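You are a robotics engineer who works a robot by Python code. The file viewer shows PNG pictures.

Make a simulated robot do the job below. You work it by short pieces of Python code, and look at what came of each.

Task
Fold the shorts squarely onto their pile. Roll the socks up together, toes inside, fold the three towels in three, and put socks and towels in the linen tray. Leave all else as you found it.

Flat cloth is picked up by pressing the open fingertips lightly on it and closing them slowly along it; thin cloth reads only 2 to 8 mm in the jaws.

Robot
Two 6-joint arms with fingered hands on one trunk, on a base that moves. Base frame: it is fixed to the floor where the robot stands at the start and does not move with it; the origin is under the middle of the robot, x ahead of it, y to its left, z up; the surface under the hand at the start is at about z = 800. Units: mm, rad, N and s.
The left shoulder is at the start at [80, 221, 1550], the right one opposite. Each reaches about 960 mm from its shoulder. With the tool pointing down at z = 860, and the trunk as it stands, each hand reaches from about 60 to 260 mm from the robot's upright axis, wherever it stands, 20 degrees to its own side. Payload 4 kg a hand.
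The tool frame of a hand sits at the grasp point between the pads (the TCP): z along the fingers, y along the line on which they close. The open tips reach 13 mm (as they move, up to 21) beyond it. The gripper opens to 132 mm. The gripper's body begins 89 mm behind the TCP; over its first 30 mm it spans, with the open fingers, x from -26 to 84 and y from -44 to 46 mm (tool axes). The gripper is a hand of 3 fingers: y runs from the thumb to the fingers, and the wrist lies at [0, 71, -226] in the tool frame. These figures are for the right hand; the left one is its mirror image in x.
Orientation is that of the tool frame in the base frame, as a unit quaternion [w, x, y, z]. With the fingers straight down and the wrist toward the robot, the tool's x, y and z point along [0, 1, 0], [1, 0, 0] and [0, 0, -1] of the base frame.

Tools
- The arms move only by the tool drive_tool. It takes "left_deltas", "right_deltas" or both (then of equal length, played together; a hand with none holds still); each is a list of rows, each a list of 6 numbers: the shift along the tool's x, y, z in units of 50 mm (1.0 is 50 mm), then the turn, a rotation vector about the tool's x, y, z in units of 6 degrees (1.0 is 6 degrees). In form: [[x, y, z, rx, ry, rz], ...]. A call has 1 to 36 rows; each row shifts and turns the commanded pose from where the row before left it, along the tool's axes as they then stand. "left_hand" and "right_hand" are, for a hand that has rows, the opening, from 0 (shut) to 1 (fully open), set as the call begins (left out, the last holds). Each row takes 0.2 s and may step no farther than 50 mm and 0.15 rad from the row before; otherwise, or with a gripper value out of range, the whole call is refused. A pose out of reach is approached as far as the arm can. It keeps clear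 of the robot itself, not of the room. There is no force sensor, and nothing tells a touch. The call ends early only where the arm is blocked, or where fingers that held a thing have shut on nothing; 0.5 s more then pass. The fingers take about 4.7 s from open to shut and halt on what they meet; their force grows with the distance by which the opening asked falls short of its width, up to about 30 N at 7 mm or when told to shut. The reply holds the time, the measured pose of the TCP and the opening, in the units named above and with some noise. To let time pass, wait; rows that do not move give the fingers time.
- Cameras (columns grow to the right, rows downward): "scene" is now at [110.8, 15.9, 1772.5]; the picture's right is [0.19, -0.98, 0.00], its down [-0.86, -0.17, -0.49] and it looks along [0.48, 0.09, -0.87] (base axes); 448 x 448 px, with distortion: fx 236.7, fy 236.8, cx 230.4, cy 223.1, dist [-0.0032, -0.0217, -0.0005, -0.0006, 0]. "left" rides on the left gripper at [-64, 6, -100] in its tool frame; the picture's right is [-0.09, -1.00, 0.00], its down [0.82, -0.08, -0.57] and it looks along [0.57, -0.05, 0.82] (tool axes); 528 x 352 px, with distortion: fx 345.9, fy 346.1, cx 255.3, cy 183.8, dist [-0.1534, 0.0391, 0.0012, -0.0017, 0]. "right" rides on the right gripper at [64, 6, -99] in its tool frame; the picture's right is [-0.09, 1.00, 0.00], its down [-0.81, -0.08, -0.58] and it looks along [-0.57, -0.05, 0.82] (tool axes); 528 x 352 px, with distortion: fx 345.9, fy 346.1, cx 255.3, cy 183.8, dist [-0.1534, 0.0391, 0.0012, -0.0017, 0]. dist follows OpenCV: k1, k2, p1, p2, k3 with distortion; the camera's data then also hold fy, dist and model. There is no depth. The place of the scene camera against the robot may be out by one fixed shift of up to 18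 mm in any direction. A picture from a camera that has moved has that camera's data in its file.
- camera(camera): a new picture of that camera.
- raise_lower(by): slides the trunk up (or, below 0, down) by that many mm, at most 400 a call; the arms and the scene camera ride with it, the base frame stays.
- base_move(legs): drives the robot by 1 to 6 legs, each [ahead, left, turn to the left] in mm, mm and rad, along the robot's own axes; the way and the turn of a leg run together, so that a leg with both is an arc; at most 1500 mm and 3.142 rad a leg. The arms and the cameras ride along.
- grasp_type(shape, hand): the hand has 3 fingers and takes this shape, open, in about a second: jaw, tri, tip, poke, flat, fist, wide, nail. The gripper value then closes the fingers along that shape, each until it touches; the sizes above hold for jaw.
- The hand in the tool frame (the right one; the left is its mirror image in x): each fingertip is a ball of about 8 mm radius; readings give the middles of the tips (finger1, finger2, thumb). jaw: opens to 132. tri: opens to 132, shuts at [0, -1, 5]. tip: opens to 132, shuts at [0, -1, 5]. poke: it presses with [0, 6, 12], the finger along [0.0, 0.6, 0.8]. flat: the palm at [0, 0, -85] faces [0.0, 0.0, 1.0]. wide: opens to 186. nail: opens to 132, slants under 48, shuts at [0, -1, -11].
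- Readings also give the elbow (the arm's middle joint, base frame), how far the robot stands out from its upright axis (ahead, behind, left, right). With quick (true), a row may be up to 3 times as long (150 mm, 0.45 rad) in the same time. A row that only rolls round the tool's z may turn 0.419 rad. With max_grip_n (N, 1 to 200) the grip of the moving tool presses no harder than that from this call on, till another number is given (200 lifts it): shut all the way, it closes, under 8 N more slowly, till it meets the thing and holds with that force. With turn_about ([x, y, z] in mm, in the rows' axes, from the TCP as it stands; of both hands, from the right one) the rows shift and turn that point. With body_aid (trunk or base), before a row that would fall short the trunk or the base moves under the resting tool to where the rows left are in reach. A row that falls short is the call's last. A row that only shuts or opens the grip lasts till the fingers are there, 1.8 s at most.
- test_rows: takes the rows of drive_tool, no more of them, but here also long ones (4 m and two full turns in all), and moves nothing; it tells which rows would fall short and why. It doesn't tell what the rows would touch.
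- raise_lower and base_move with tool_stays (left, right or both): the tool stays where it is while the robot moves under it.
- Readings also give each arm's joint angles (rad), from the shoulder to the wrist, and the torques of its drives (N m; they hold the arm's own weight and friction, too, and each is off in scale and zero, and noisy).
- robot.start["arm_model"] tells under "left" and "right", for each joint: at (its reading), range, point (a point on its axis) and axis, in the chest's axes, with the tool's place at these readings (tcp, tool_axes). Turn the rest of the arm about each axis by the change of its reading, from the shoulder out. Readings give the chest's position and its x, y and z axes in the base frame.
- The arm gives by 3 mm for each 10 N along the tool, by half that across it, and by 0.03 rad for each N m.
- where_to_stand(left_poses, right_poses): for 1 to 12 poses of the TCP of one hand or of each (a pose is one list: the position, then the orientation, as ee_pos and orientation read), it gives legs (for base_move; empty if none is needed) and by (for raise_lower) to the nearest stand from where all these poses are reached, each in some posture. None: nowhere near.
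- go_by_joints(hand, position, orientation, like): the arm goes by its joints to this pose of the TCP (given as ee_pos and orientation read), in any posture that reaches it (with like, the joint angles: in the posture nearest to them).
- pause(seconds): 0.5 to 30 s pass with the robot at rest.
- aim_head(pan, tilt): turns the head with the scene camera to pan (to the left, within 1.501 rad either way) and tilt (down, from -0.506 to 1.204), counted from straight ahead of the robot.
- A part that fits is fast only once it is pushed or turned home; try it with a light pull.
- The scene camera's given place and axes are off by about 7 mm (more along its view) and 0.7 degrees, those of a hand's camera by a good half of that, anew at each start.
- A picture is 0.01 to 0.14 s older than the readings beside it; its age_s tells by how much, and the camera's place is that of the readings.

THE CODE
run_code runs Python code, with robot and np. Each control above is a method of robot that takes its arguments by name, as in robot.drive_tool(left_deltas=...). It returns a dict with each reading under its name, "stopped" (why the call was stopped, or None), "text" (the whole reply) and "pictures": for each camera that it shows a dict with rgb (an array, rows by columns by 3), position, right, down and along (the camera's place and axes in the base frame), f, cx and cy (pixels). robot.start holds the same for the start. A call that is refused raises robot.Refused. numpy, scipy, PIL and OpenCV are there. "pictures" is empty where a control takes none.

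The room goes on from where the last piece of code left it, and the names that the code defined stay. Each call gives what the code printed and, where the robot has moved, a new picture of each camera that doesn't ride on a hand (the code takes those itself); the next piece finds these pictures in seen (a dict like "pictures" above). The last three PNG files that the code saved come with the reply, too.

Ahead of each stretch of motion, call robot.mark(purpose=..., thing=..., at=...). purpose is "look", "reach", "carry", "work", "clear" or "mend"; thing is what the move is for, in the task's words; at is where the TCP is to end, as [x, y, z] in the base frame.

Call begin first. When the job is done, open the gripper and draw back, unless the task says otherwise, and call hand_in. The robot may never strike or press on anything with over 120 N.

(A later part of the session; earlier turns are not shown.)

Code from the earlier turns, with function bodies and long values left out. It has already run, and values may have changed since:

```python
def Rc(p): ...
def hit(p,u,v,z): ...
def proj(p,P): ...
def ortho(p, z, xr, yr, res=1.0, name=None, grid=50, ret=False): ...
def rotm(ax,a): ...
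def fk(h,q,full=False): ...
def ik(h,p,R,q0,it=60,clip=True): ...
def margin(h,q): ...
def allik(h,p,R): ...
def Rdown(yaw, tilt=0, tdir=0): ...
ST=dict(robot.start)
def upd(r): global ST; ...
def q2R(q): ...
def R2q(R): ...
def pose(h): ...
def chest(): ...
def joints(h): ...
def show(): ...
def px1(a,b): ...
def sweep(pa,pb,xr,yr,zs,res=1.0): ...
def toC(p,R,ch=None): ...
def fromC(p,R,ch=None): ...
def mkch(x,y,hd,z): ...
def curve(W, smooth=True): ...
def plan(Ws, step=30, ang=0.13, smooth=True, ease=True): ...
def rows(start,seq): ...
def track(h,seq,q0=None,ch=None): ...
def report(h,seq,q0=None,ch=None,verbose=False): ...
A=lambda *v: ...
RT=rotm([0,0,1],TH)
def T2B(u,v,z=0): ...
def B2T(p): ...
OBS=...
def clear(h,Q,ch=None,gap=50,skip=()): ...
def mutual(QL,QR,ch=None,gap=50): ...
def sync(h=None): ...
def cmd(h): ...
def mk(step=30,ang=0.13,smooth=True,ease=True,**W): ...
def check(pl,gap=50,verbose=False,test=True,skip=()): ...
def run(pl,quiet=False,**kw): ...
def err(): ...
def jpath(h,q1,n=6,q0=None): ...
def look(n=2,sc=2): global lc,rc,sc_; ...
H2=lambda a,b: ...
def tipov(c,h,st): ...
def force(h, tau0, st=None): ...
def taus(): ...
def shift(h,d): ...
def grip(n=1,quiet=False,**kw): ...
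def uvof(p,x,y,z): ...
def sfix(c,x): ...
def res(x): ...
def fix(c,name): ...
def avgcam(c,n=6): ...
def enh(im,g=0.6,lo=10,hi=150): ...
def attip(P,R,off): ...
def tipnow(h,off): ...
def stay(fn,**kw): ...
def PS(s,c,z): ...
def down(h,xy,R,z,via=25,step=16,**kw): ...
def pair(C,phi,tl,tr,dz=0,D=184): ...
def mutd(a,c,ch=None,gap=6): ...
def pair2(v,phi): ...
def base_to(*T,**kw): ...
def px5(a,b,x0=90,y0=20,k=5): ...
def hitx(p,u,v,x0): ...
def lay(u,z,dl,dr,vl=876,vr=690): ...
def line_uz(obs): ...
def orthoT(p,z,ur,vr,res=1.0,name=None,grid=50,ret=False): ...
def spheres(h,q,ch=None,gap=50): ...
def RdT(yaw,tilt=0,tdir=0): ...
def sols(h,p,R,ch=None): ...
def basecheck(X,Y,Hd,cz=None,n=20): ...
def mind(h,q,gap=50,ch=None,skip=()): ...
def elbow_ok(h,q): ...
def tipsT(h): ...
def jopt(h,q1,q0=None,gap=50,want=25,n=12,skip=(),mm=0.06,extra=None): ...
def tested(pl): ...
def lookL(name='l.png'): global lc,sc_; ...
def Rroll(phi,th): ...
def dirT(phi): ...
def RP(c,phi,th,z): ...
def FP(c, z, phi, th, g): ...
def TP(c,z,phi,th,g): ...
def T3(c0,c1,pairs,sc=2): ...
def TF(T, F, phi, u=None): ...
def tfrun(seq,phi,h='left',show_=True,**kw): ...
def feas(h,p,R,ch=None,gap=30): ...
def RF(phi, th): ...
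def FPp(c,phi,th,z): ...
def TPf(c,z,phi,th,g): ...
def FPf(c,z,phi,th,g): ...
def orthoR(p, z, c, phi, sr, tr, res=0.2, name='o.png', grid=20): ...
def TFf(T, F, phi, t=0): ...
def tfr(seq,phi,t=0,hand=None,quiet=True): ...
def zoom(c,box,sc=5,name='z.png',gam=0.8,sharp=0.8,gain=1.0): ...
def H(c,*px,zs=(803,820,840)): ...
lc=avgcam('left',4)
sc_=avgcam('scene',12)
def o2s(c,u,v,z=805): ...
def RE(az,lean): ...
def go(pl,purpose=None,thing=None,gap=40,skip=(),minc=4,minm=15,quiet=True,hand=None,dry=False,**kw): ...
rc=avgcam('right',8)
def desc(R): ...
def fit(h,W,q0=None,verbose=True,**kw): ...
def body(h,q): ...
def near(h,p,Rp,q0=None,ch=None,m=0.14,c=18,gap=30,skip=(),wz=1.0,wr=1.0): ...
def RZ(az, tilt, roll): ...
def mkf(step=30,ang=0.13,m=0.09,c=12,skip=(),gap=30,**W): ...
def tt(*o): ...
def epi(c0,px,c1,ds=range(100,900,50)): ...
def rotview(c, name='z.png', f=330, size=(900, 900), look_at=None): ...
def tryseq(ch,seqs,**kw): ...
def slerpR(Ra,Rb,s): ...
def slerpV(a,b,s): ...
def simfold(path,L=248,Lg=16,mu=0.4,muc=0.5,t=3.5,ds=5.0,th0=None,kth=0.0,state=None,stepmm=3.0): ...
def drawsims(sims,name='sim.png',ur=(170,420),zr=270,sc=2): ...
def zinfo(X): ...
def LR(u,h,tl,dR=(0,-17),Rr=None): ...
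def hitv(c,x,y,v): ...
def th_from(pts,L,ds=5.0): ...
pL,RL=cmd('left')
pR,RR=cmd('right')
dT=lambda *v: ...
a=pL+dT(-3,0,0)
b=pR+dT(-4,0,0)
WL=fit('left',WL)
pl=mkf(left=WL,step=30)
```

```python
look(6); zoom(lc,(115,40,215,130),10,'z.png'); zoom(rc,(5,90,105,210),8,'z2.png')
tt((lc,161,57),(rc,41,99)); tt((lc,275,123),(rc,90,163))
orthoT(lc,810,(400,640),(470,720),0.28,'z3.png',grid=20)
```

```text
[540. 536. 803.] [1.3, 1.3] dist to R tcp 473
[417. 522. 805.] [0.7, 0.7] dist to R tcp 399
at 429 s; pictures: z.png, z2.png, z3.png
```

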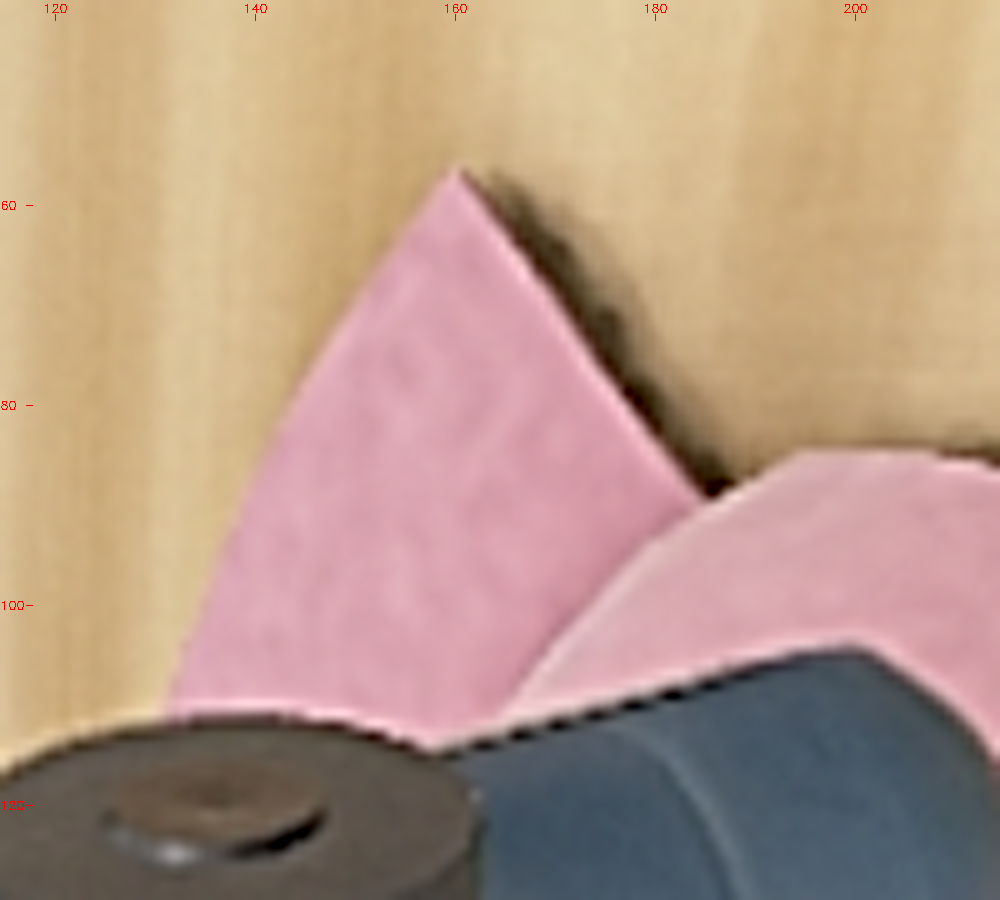

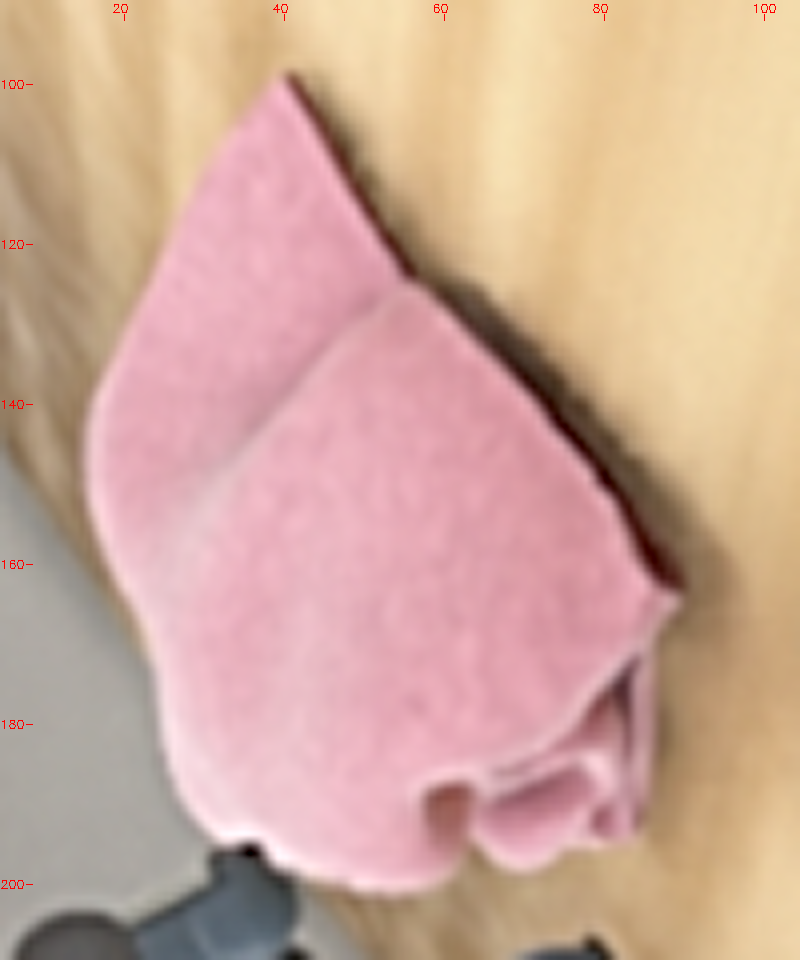

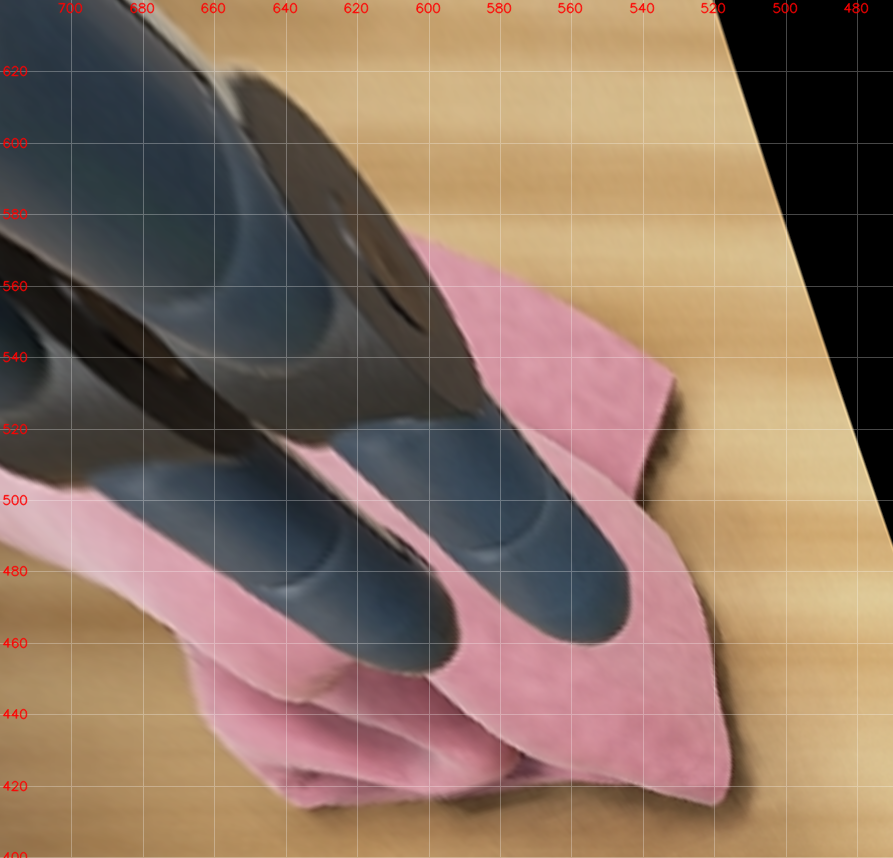

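```python
for X,Y in [(275,-126),(305,-110),(330,-100)]:
    ch=mkch(X+1,Y+2,0.3,1415); print(X,Y)
    for psi in (245,260,275,290):
        q,R2,a,e=near('left',T2B(532,556,817),RdT(psi,0,0),A(0.1,0.5,1.2,-0.8,-1.7,-1.5),ch,c=12)
        print('  ',psi,'dev %.0f e %.1f'%(a,e),desc(R2),q.round(2),'clr %.0f'%mind('left',q,35,ch,('table','pink')))
```

```text
275 -126
   245 dev 0 e 0.0 z az 44 tilt 0 | y az 245 el -0 [ 0.08  0.54  0.92 -0.67 -1.21 -1.86] clr 44
   260 dev 0 e 0.0 z az 4 tilt 0 | y az 260 el -0 [ 0.07  0.62  0.8  -0.71 -1.34 -1.61] clr 46
   275 dev 0 e 0.0 z az 351 tilt 0 | y az 275 el 0 [ 0.07  0.71  0.62 -0.7  -1.45 -1.36] clr 49
   290 dev 1 e 0.0 z az 351 tilt 1 | y az 290 el 1 [ 0.07  0.81  0.45 -0.65 -1.51 -1.11] clr 48
305 -110
   245 dev 0 e 0.0 z az 88 tilt 0 | y az 245 el -0 [ 0.05  0.43  1.11 -0.66 -1.28 -1.89] clr 36
   260 dev 0 e 0.0 z az 36 tilt 0 | y az 260 el -0 [ 0.04  0.49  1.01 -0.7  -1.42 -1.65] clr 37
   275 dev 0 e 0.0 z az 353 tilt 0 | y az 275 el 0 [ 0.04  0.56  0.89 -0.69 -1.55 -1.42] clr 38
   290 dev 0 e 0.0 z az 346 tilt 0 | y az 290 el 0 [ 0.05  0.64  0.75 -0.65 -1.66 -1.18] clr 37
330 -100
   245 dev 0 e 0.0 z az 111 tilt 0 | y az 245 el -0 [ 0.03  0.35  1.23 -0.65 -1.32 -1.9 ] clr 33
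   260 dev 0 e 0.0 z az 104 tilt 0 | y az 260 el -0 [ 0.03  0.41  1.15 -0.69 -1.47 -1.67] clr 33
   275 dev 0 e 0.0 z az 5 tilt 0 | y az 275 el 0 [ 0.02  0.47  1.05 -0.69 -1.61 -1.44] clr 33
   290 dev 0 e 0.0 z az 340 tilt 0 | y az 290 el 0 [ 0.03  0.53  0.94 -0.65 -1.73 -1.22] clr 31
at 429 s; pictures: none, as the robot has not moved
```

```python
basecheck(295,-126,0.3)
ch=mkch(296,-124,0.3,1415)
for h in('left','right'): print(h,mind(h,joints(h),27,ch))
```

```text
left {'table': (64, 'tip', np.float64(0.0)), 'shelf': (58, 'wrist', np.float64(0.0)), 'pink': (28, 'tip', np.float64(0.58)), 'green': (44, 'tip', np.float64(0.16))}
right {'table': (62, 'tip', np.float64(0.0)), 'other': (45, 'wrist', np.float64(0.68)), 'socks': (46, 'tip', np.float64(1.0)), 'green': (41, 'tip', np.float64(0.53))}
left 29.739305656881918
right 40.78857842862414
at 429 s; pictures: none, as the robot has not moved
```

```python
psi=255
def dT2(az): return A(np.cos(np.radians(az)),np.sin(np.radians(az)))
Fm=A(537,533)+5*dT2(63)+16*dT2(165); Cm=Fm-20*dT2(psi); print(Fm,Cm)
robot.mark(purpose='reach',thing='towels',at=[float(x) for x in T2B(*Cm,817)])
base_to((295,-126,0.3)); show()
WL=fit('left',[(T2B(505,510,905),RdT(320,18,0)),(T2B(Cm[0],Cm[1]-4,872),RdT(psi,0,0))],c=8,skip=('pink',))
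pl=mkf(left=WL,ang=0.145,skip=('pink',))
go(pl,dry=True,skip=('pink',),gap=25)
Q,E=track('left',pl['left']); print([round(mind('left',q,25)) for q in Q])
```

```text
[523.82 541.6 ] [528.99 560.91]
time: 432.9
left_ee_pos: [844.5, 127.3, 890.0]
left_orientation: [0.216, 0.563, 0.744, 0.287]
left_finger_gap: 26.2
left_shape: jaw
left_fingertips: [[-12.5, 21.1, 4.5], [12.0, 20.8, 5.1], [0.4, -22.0, 4.1]]
left_joint angles: [0.0, 0.099, 0.0, 1.758, -0.012, -1.82, 0.267]
left_joint torques: [-0.24, 10.99, -0.01, 8.27, -0.04, 0.23, -0.01]
left_elbow: [409.0, 98.0, 1046.0]
right_ee_pos: [754.7, -1
t 432.9 stopped stopped in leg 1: the robot was blocked (the scanner: something stands in the base's way); the commanded pose is now the measured one base [255.8, -120.5, 0.0] chest [257.4, -123.2, 1414.8]
left [844.5, 127.3, 890.0] gap 26.2 q [ 0.    0.1   1.76 -0.01 -1.82  0.27] tau [-0.24 10.99  8.27 -0.04  0.23 -0.01]
right [754.7, -199.1, 886.3] gap 21.1 q [ 0.01 -0.25  1.87  1.25 -0.88  1.82] tau [0.78 6.03 8.57 0.69 0.17 0.47]
  left [505. 510. 905.] dev 9 e 0.0 z az 356 tilt 26 | y az 312 el 19 [ 0.03  0.43  1.38 -0.46 -1.87 -0.77]
  left [529. 557. 872.] dev 0 e 0.0 z az 10 tilt 0 | y az 255 el -0 [ 0.07  0.62  0.97 -0.68 -1.41 -1.78]
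left n16 err 0.000 margin 0.09 clear 37@15
  mutual (218, 'hand7', 'hand5', 0)
[23, 20, 17, 15, 14, 16, 17, 18, 18, 16, 14, 10, 6, 0, -6, -8]
at 433 s; pictures: scene
```

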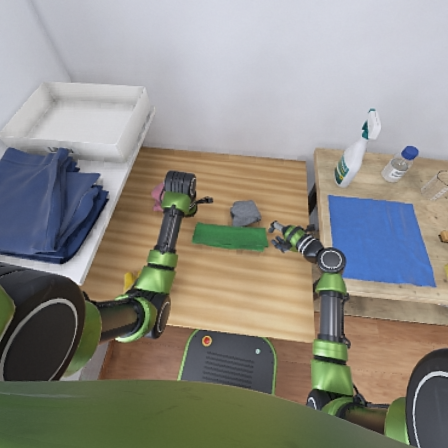

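```python
WL=fit('left',[(T2B(495,505,905),RdT(318,24,0)),(T2B(Cm[0],Cm[1]-6,878),RdT(psi,0,0))],c=8,skip=('pink',))
pl=mkf(left=WL,ang=0.145,skip=('pink',))
go(pl,'reach','towels',skip=('pink',),gap=25,left_hand=0.18)
look(3); orthoT(lc,808,(440,620),(490,680),0.2,'z3.png',grid=20)
```

```text
left [495. 505. 905.] dev 4 e 0.0 z az 358 tilt 28 | y az 312 el 20 [ 0.01  0.38  1.44 -0.47 -1.87 -0.74]
  left [529. 555. 878.] dev 0 e 0.0 z az 8 tilt 0 | y az 255 el -0 [ 0.06  0.61  0.99 -0.68 -1.43 -1.79]
left n16 err 0.000 margin 0.09 clear 39@15
  mutual (217, 'hand7', 'hand5', 0)
at 437 s; pictures: scene, hands.png, z3.png
```

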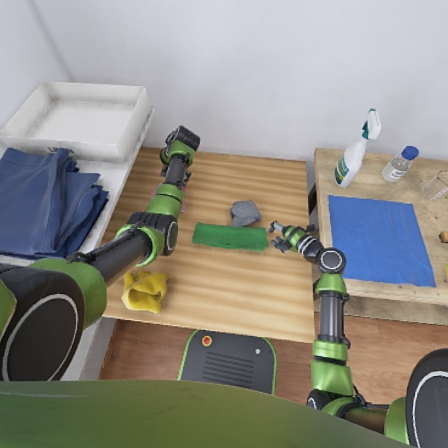

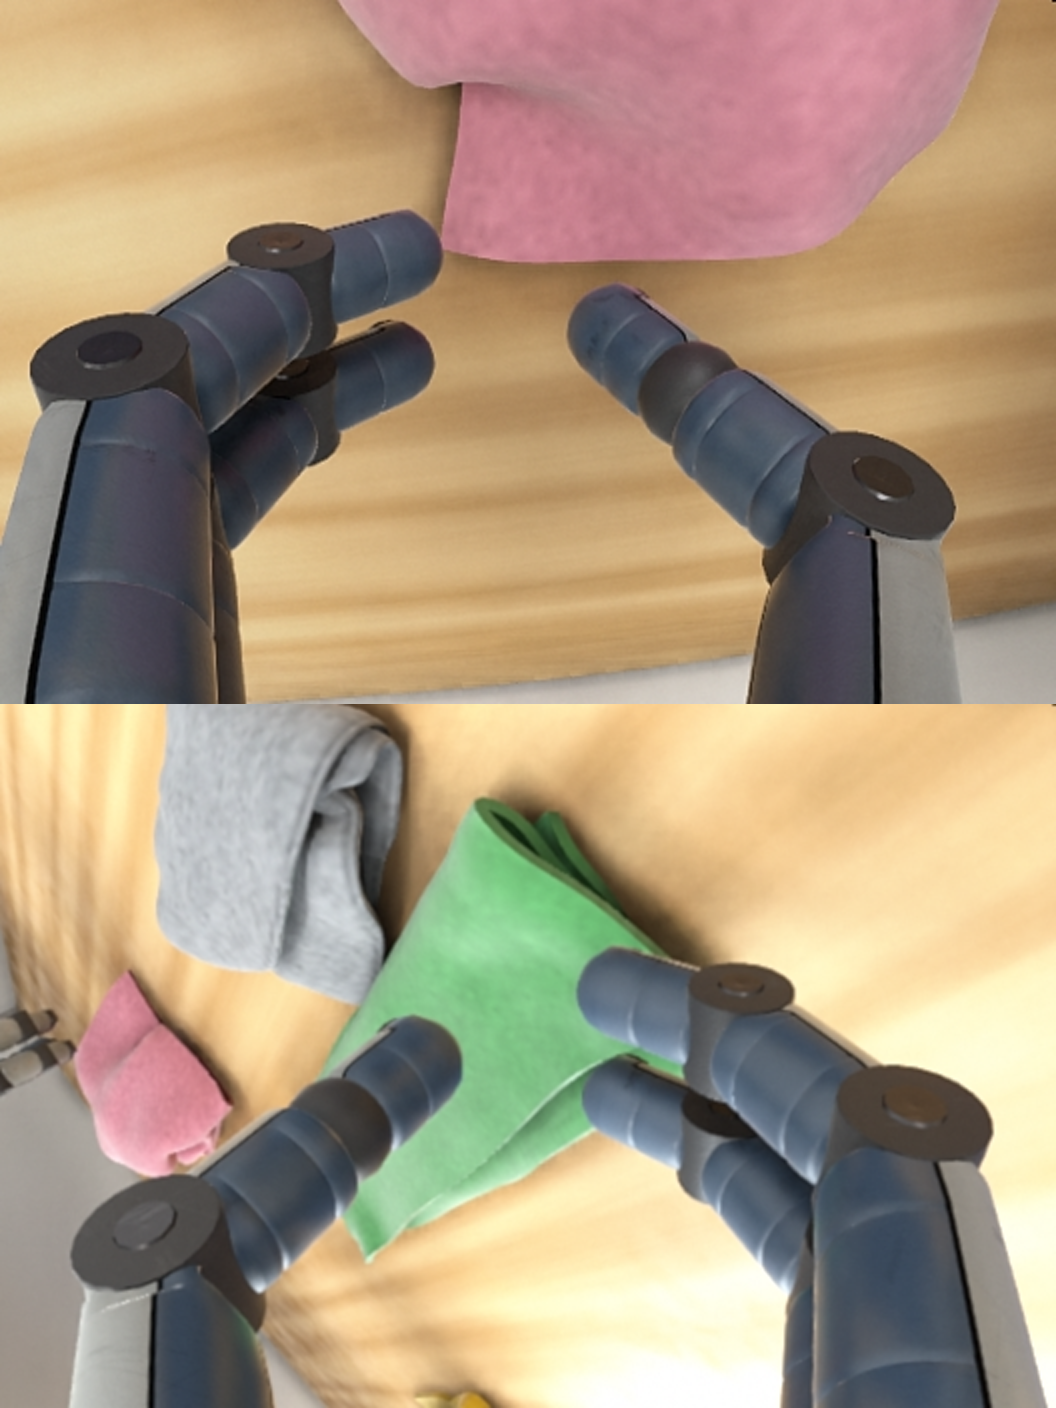

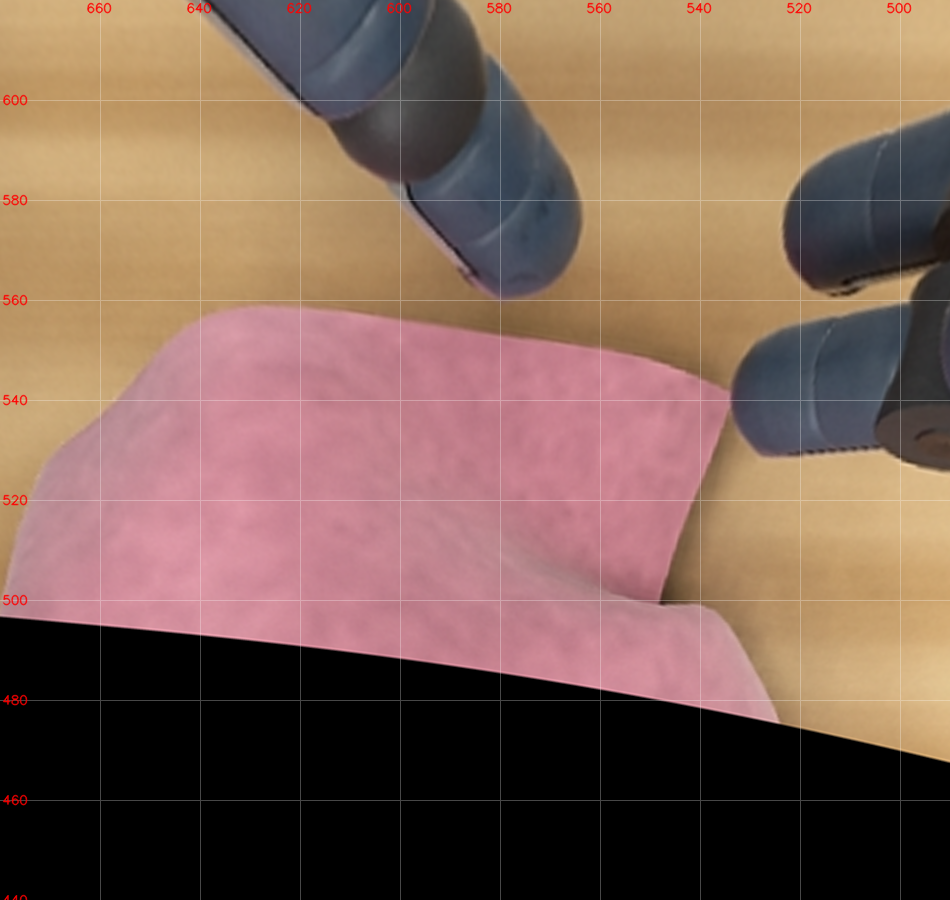

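```python
zoom(rc,(25,120,125,245),7,'z2.png'); zoom(lc,(190,20,450,150),4,'z.png')
tt((lc,222,124),(rc,65,133))
for px in [(260,130),(300,130),(350,129),(400,125)]:
    print(px,[(z,B2T(hit(lc,*px,z))[:2].round(0).tolist(),proj(rc,hit(lc,*px,z))[0].round(1).tolist()) for z in (805,815,825,835)])
```

```text
[541. 535. 803.] [2.5, 2.5] dist to R tcp 441
(260, 130) [(805, [550.0, 554.0], [58.2, 134.6]), (815, [545.0, 555.0], [53.9, 140.4]), (825, [541.0, 555.0], [49.4, 146.3]), (835, [536.0, 556.0], [44.9, 152.4])]
(300, 130) [(805, [554.0, 576.0], [56.4, 139.9]), (815, [549.0, 576.0], [52.3, 145.3]), (825, [544.0, 575.0], [48.1, 150.8]), (835, [539.0, 574.0], [43.8, 156.5])]
(350, 129) [(805, [558.0, 604.0], [54.6, 146.6]), (815, [553.0, 602.0], [50.7, 151.5]), (825, [547.0, 600.0], [46.8, 156.5]), (835, [542.0, 598.0], [42.7, 161.7])]
(400, 125) [(805, [560.0, 633.0], [53.7, 154.0]), (815, [554.0, 630.0], [50.0, 158.3]), (825, [549.0, 626.0], [46.2, 162.8]), (835, [544.0, 622.0], [42.4, 167.5])]
at 437 s; pictures: z2.png, z.png
```

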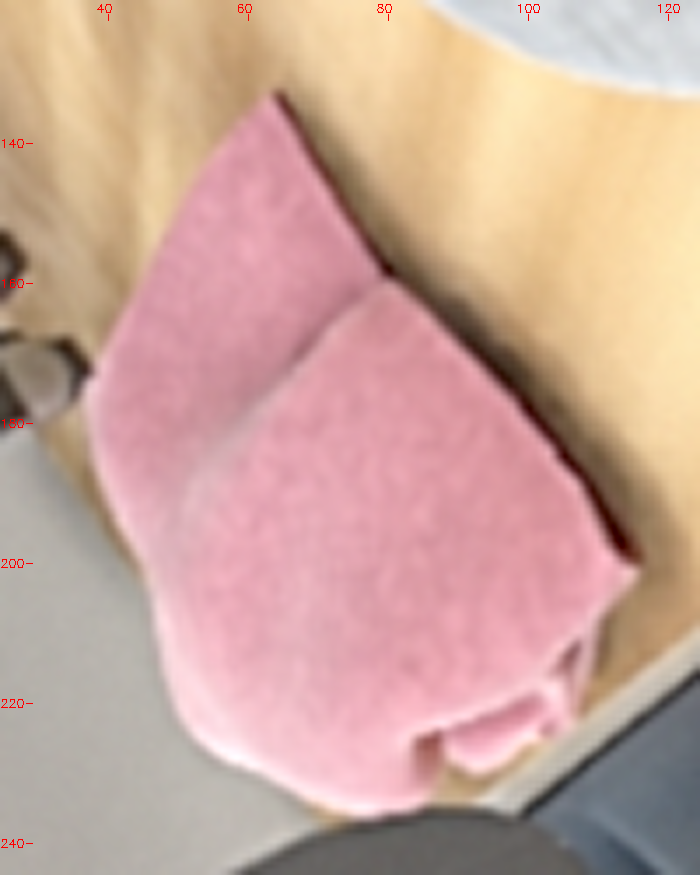

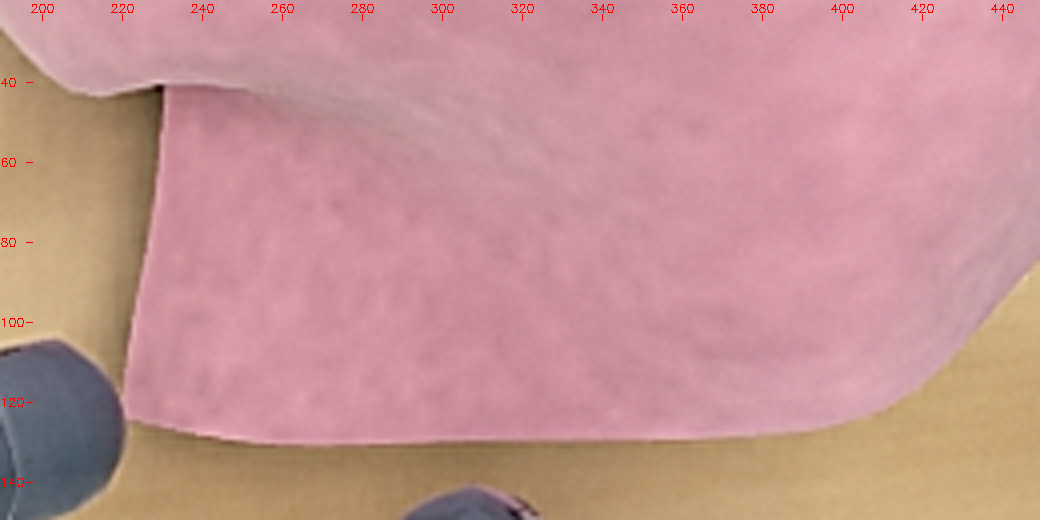

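```python
psi=258; Rp=RdT(psi,0,0); Cm=A(531,563.5)
P=T2B(*Cm,0)
down('left',P[:2],Rp,819,via=20,step=16)
lookL(); print(tipsT('left'))
```

```text
left at [937.3 216.1 821. ] dz 2.0
[[515.  545.9 815.7]
 [538.7 541.5 815.7]
 [535.5 583.8 817.1]]
at 441 s; pictures: scene, l.png
```

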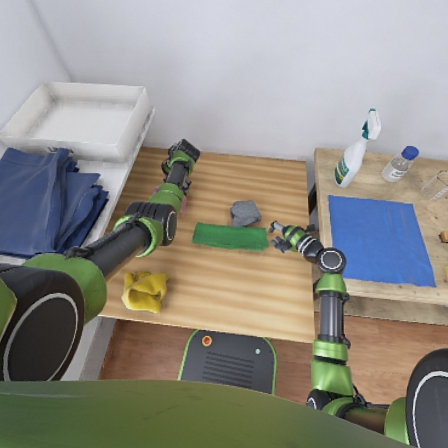

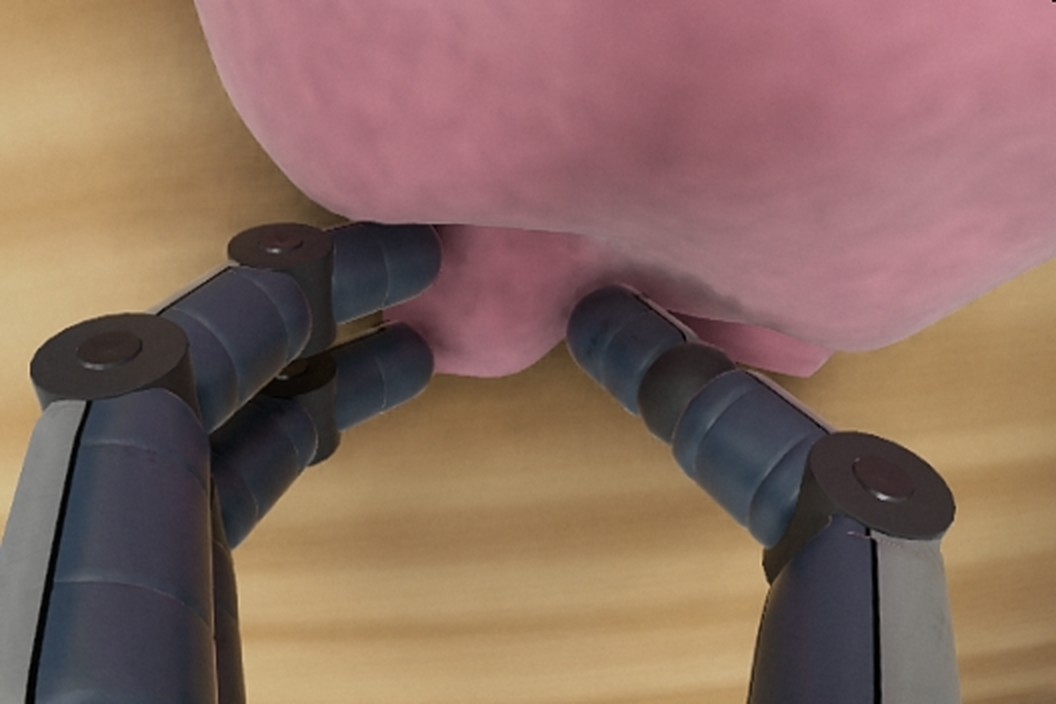

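```python
look(5); zoom(lc,(160,90,450,220),4,'z.png',gam=0.6,gain=1.2); zoom(rc,(25,120,135,245),7,'z2.png')
H(lc,(405,187),(370,182),(345,158),(192,158),(250,188),(215,187),(280,170),zs=(804,810,816))
print(tipsT('left')); print(ST['left_joint torques'])
```

```text
(405, 187) [[558.0, 626.0, 804.0], [554.0, 623.0, 810.0], [549.0, 620.0, 816.0]]
(370, 182) [[554.0, 610.0, 804.0], [549.0, 608.0, 810.0], [545.0, 606.0, 816.0]]
(345, 158) [[541.0, 599.0, 804.0], [537.0, 597.0, 810.0], [533.0, 596.0, 816.0]]
(192, 158) [[533.0, 538.0, 804.0], [530.0, 540.0, 810.0], [526.0, 542.0, 816.0]]
(250, 188) [[551.0, 559.0, 804.0], [546.0, 560.0, 810.0], [542.0, 560.0, 816.0]]
(215, 187) [[548.0, 545.0, 804.0], [544.0, 546.0, 810.0], [540.0, 547.0, 816.0]]
(280, 170) [[543.0, 572.0, 804.0], [539.0, 572.0, 810.0], [535.0, 572.0, 816.0]]
[[515.  545.9 815.7]
 [538.7 541.5 815.7]
 [535.5 583.8 817.1]]
[-0.53, 18.66, 0.04, 6.76, -0.33, 0.11, 0.04]
at 441 s; pictures: hands.png, z.png, z2.png
```

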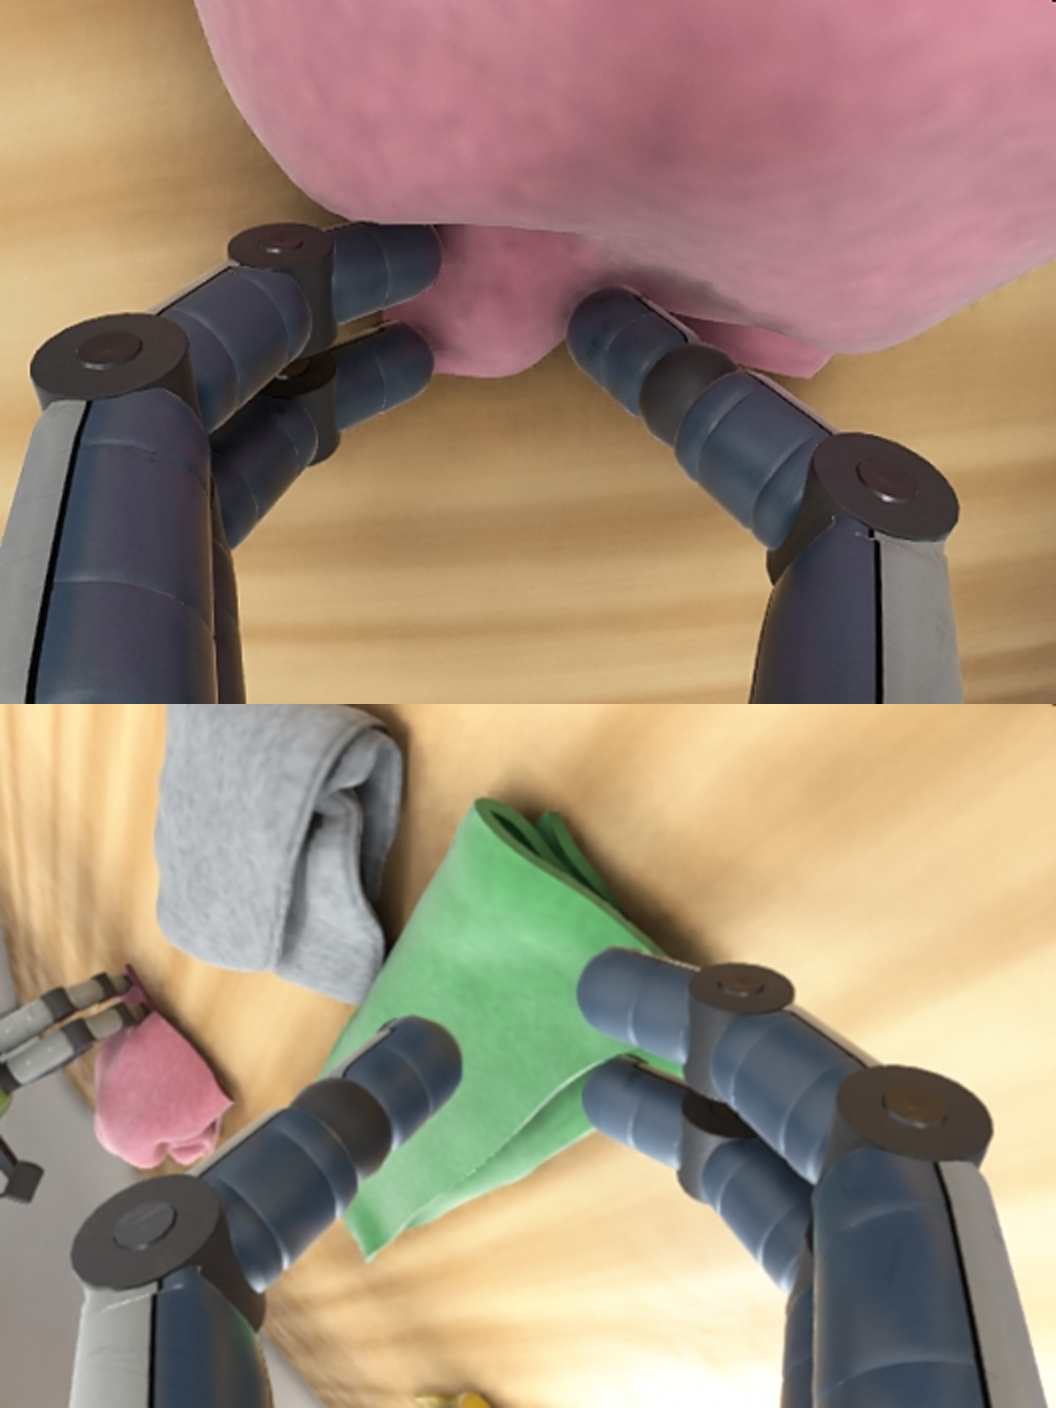

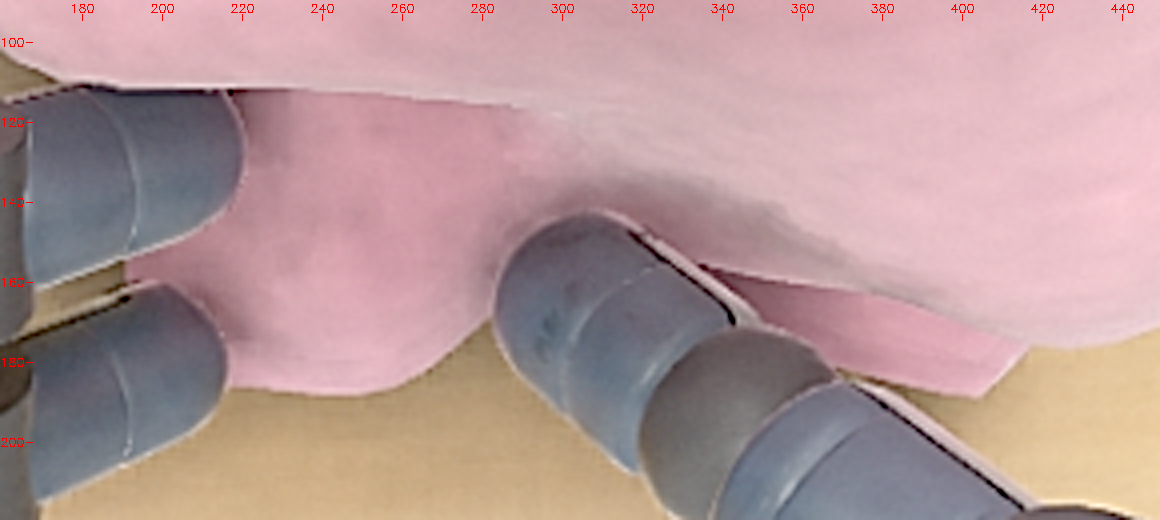

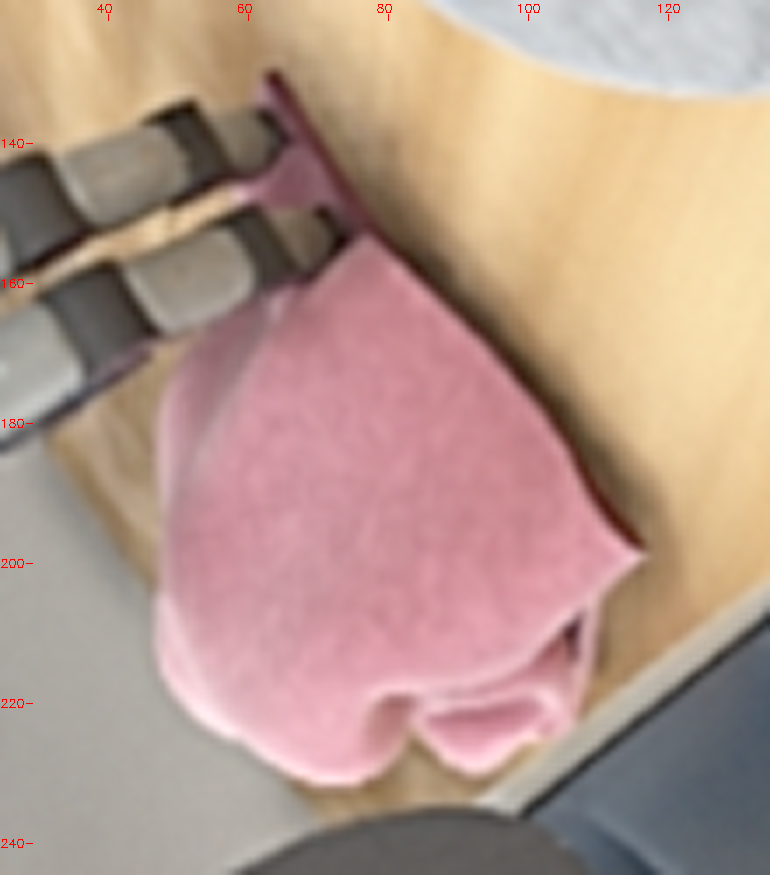

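```python
ORG=(535.0,583.8)
P0,g0,th=TFf((0,815.2),(41,810.8),psi); print(B2T(P0[0]),g0,th)
run({'left':[P0,P0]},quiet=True); print(tipsT('left'))
p,R=P0
rowsP=[(p-R[:,1]*d,R) for d in (1,4,7.5,11,13,13,13)]
run({'left':rowsP},quiet=True,left_hand=0.0); print(tipsT('left'),ST['left_finger_gap'])
lookL()
```

```text
[530.56 562.9  817.44] 0.18360167929037538 4.73616457740455
[[514.5 545.1 812.2]
 [538.2 540.7 812.2]
 [535.  582.7 817. ]]
[[519.7 570.7 812.6]
 [544.  571.1 814.1]
 [535.2 587.9 816.8]] 1.4
at 449 s; pictures: scene, l.png
```

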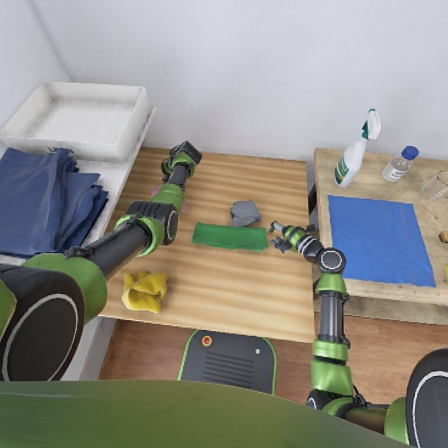

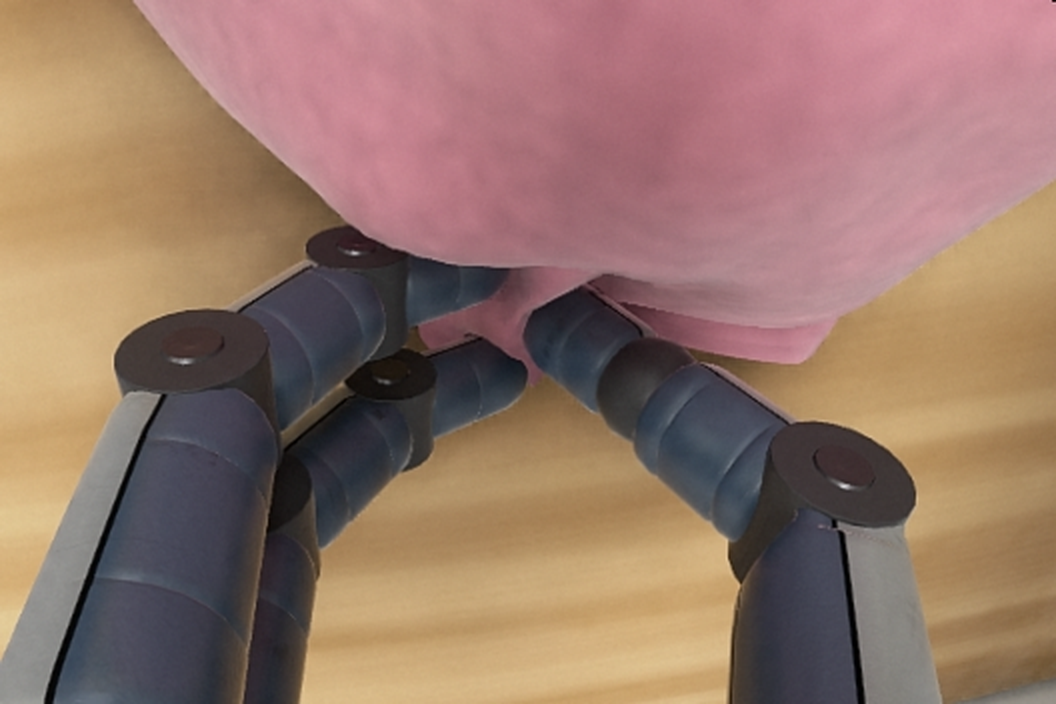

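```python
p,R=cmd('left')
pl=mk(left=[(p+dT(0,-2,25),R),(p+dT(-15,-25,85),R)],step=18)
go(pl,'work','towels',skip=('pink',),gap=6)
look(2)
```

```text
left n7 err 0.000 margin 0.47 clear 45@6
  mutual (284, 'fore', 'hand5', 6)
at 455 s; pictures: scene, hands.png
```

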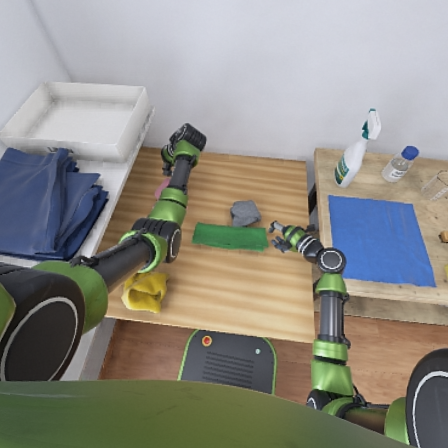

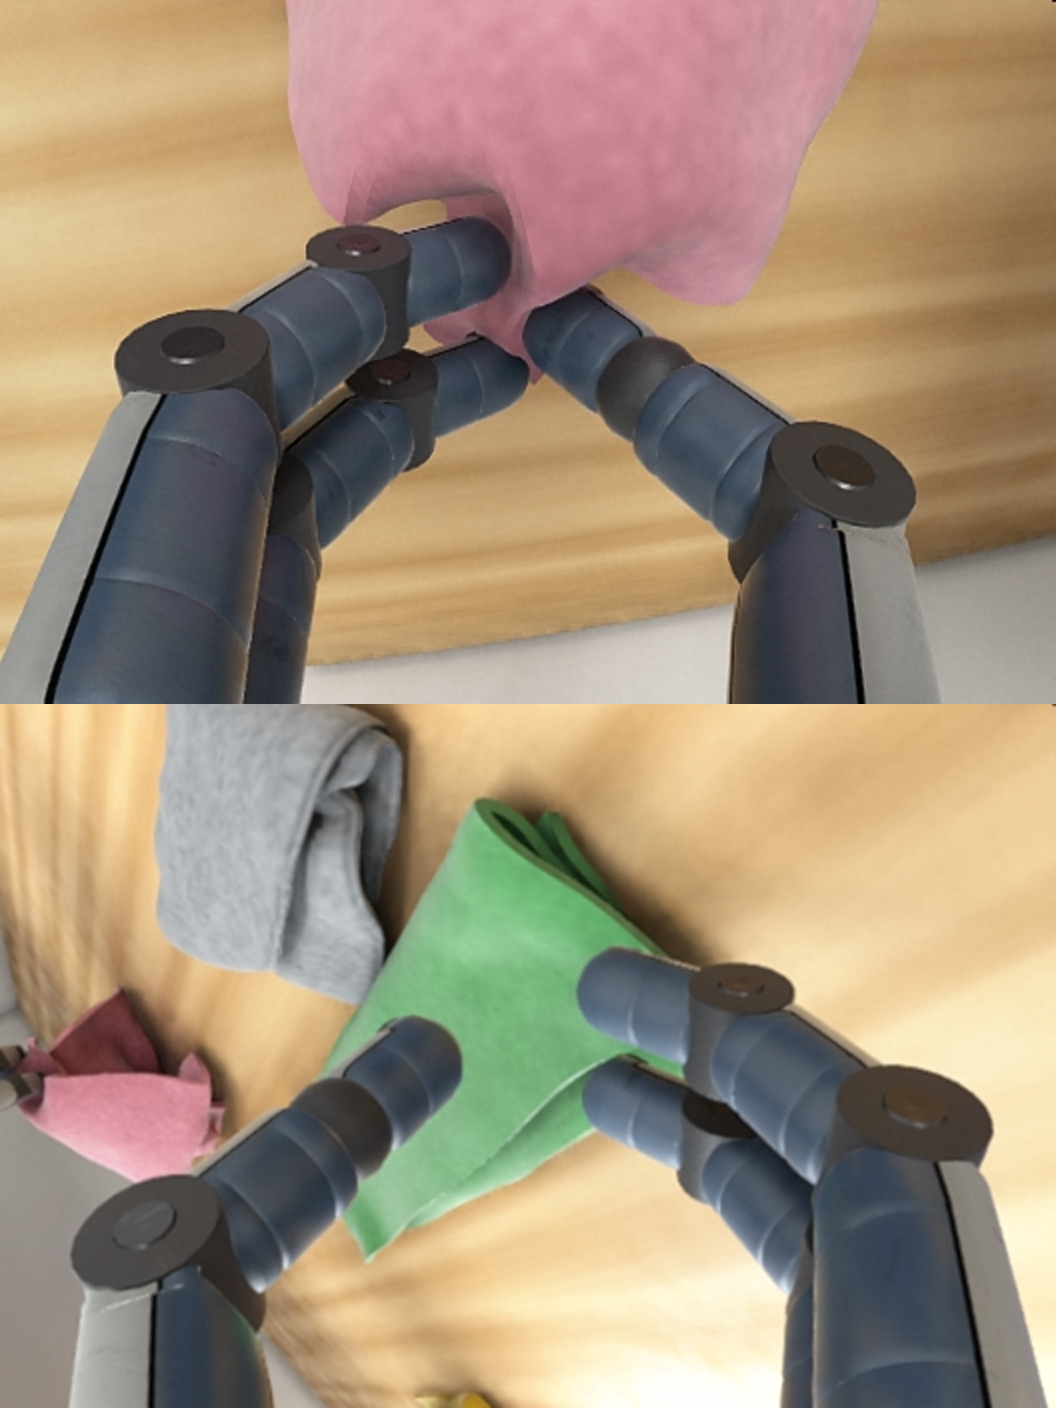

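```python
del OBS['pink']
W=[(T2B(505,515,1000),RdT(252,0,0)),(T2B(495,490,1110),RdT(244,0,0)),(T2B(480,450,1215),RdT(235,0,0))]
WL=fit('left',W)
pl=mkf(left=WL,step=34)
go(pl,dry=True,gap=6)
Q,E=track('left',pl['left'])
for X in (256,180,105):
    ch=mkch(X+1,-124,0,1415); print(X,mind('left',Q[-1],6,ch),mind('right',joints('right'),21,ch),B2T(fromC(*fk('left',Q[-1]),ch)[0]))
```

```text
left [ 505.  515. 1000.] dev 0 e 0.0 z az 114 tilt 0 | y az 252 el -0 [-0.01  0.57  1.42 -0.68 -1.74 -2.03]
  left [ 495.  490. 1110.] dev 3 e 0.0 z az 28 tilt 3 | y az 242 el -2 [-0.06  0.64  1.66 -0.7  -1.87 -2.29]
  left [ 480.  450. 1215.] dev 15 e 0.0 z az 34 tilt 14 | y az 230 el -13 [-0.18  0.69  1.88 -0.82 -1.87 -2.55]
left n11 err 0.000 margin 0.14 clear 33@2
  mutual (250, 'elbow', 'hand6', 10)
256 114.12909942956887 42.269370605991504 [ 479.86  445.67 1216.77]
180 109.12911654357478 53.15774666304078 [ 404.03  450.7  1216.77]
105 104.2081284956511 63.184135477688756 [ 329.19  455.67 1216.77]
at 455 s; pictures: scene
```

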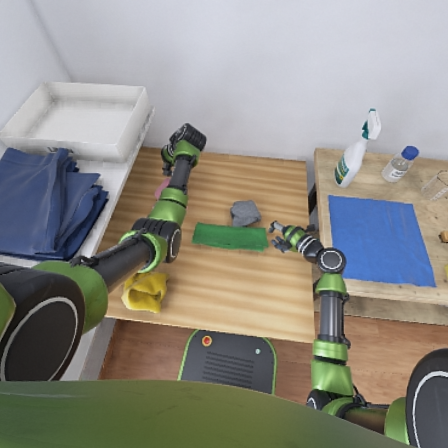

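```python
go(pl,'work','towels',gap=6)
look(1)
```

```text
left n11 err 0.000 margin 0.14 clear 33@2
  mutual (250, 'elbow', 'hand6', 10)
at 462 s; pictures: scene, hands.png
```

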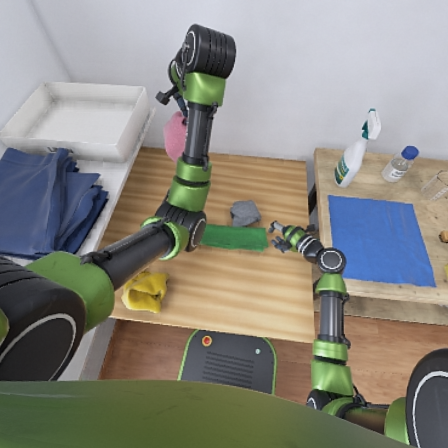

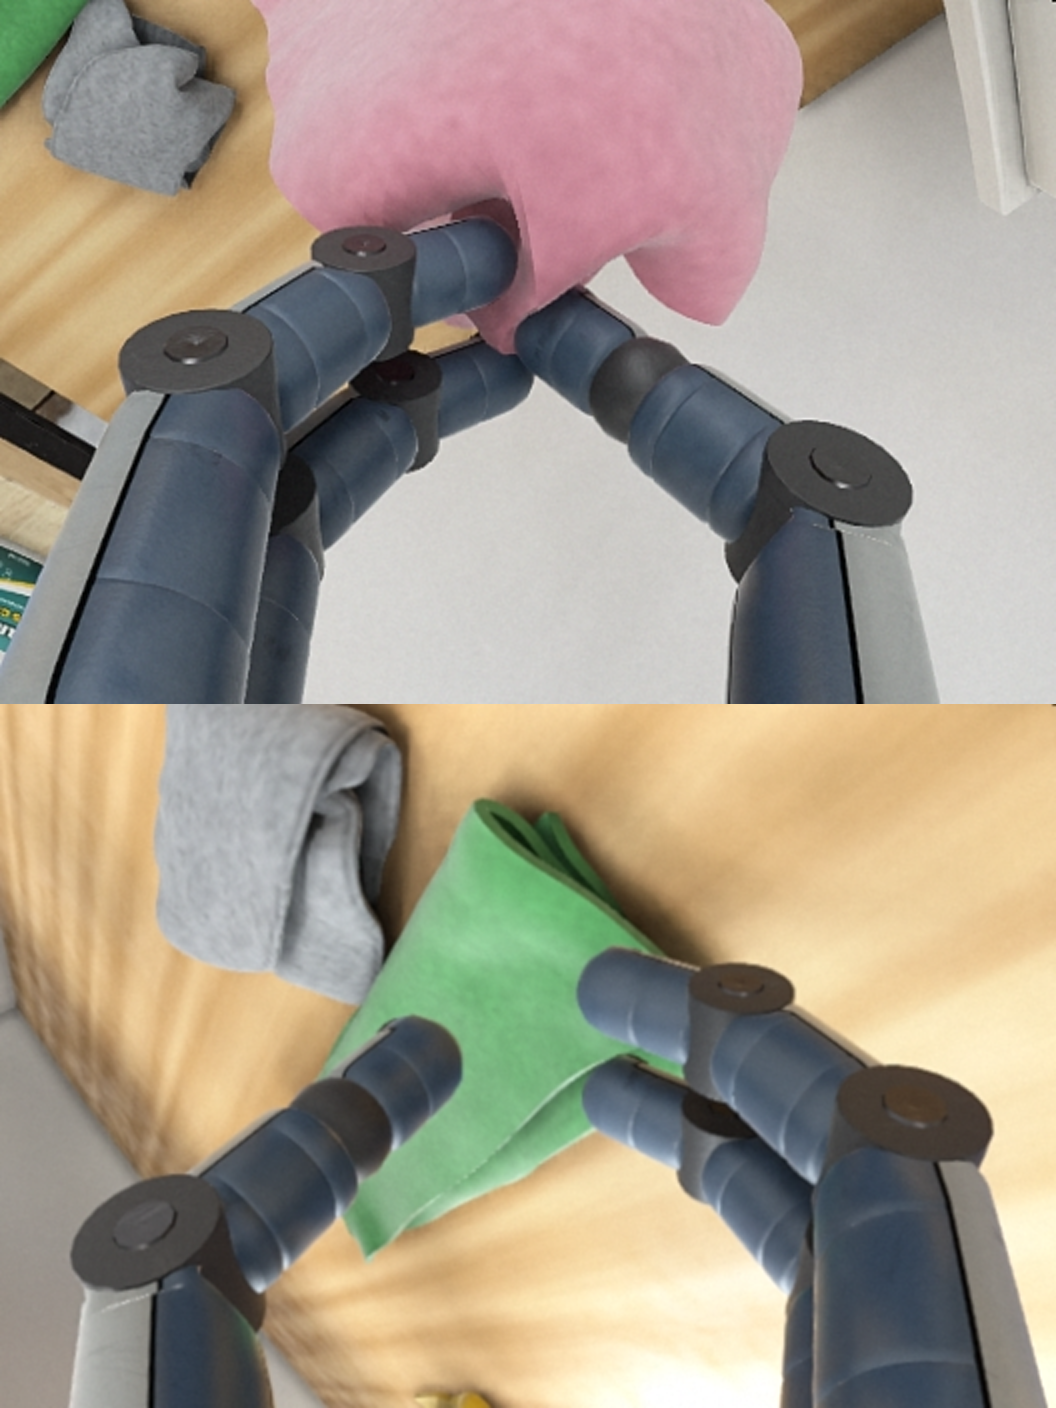

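```python
look(3); zoom(sc_,(140,90,280,250),6,'z2.png')
```

```text
at 462 s; pictures: hands.png, z2.png
```

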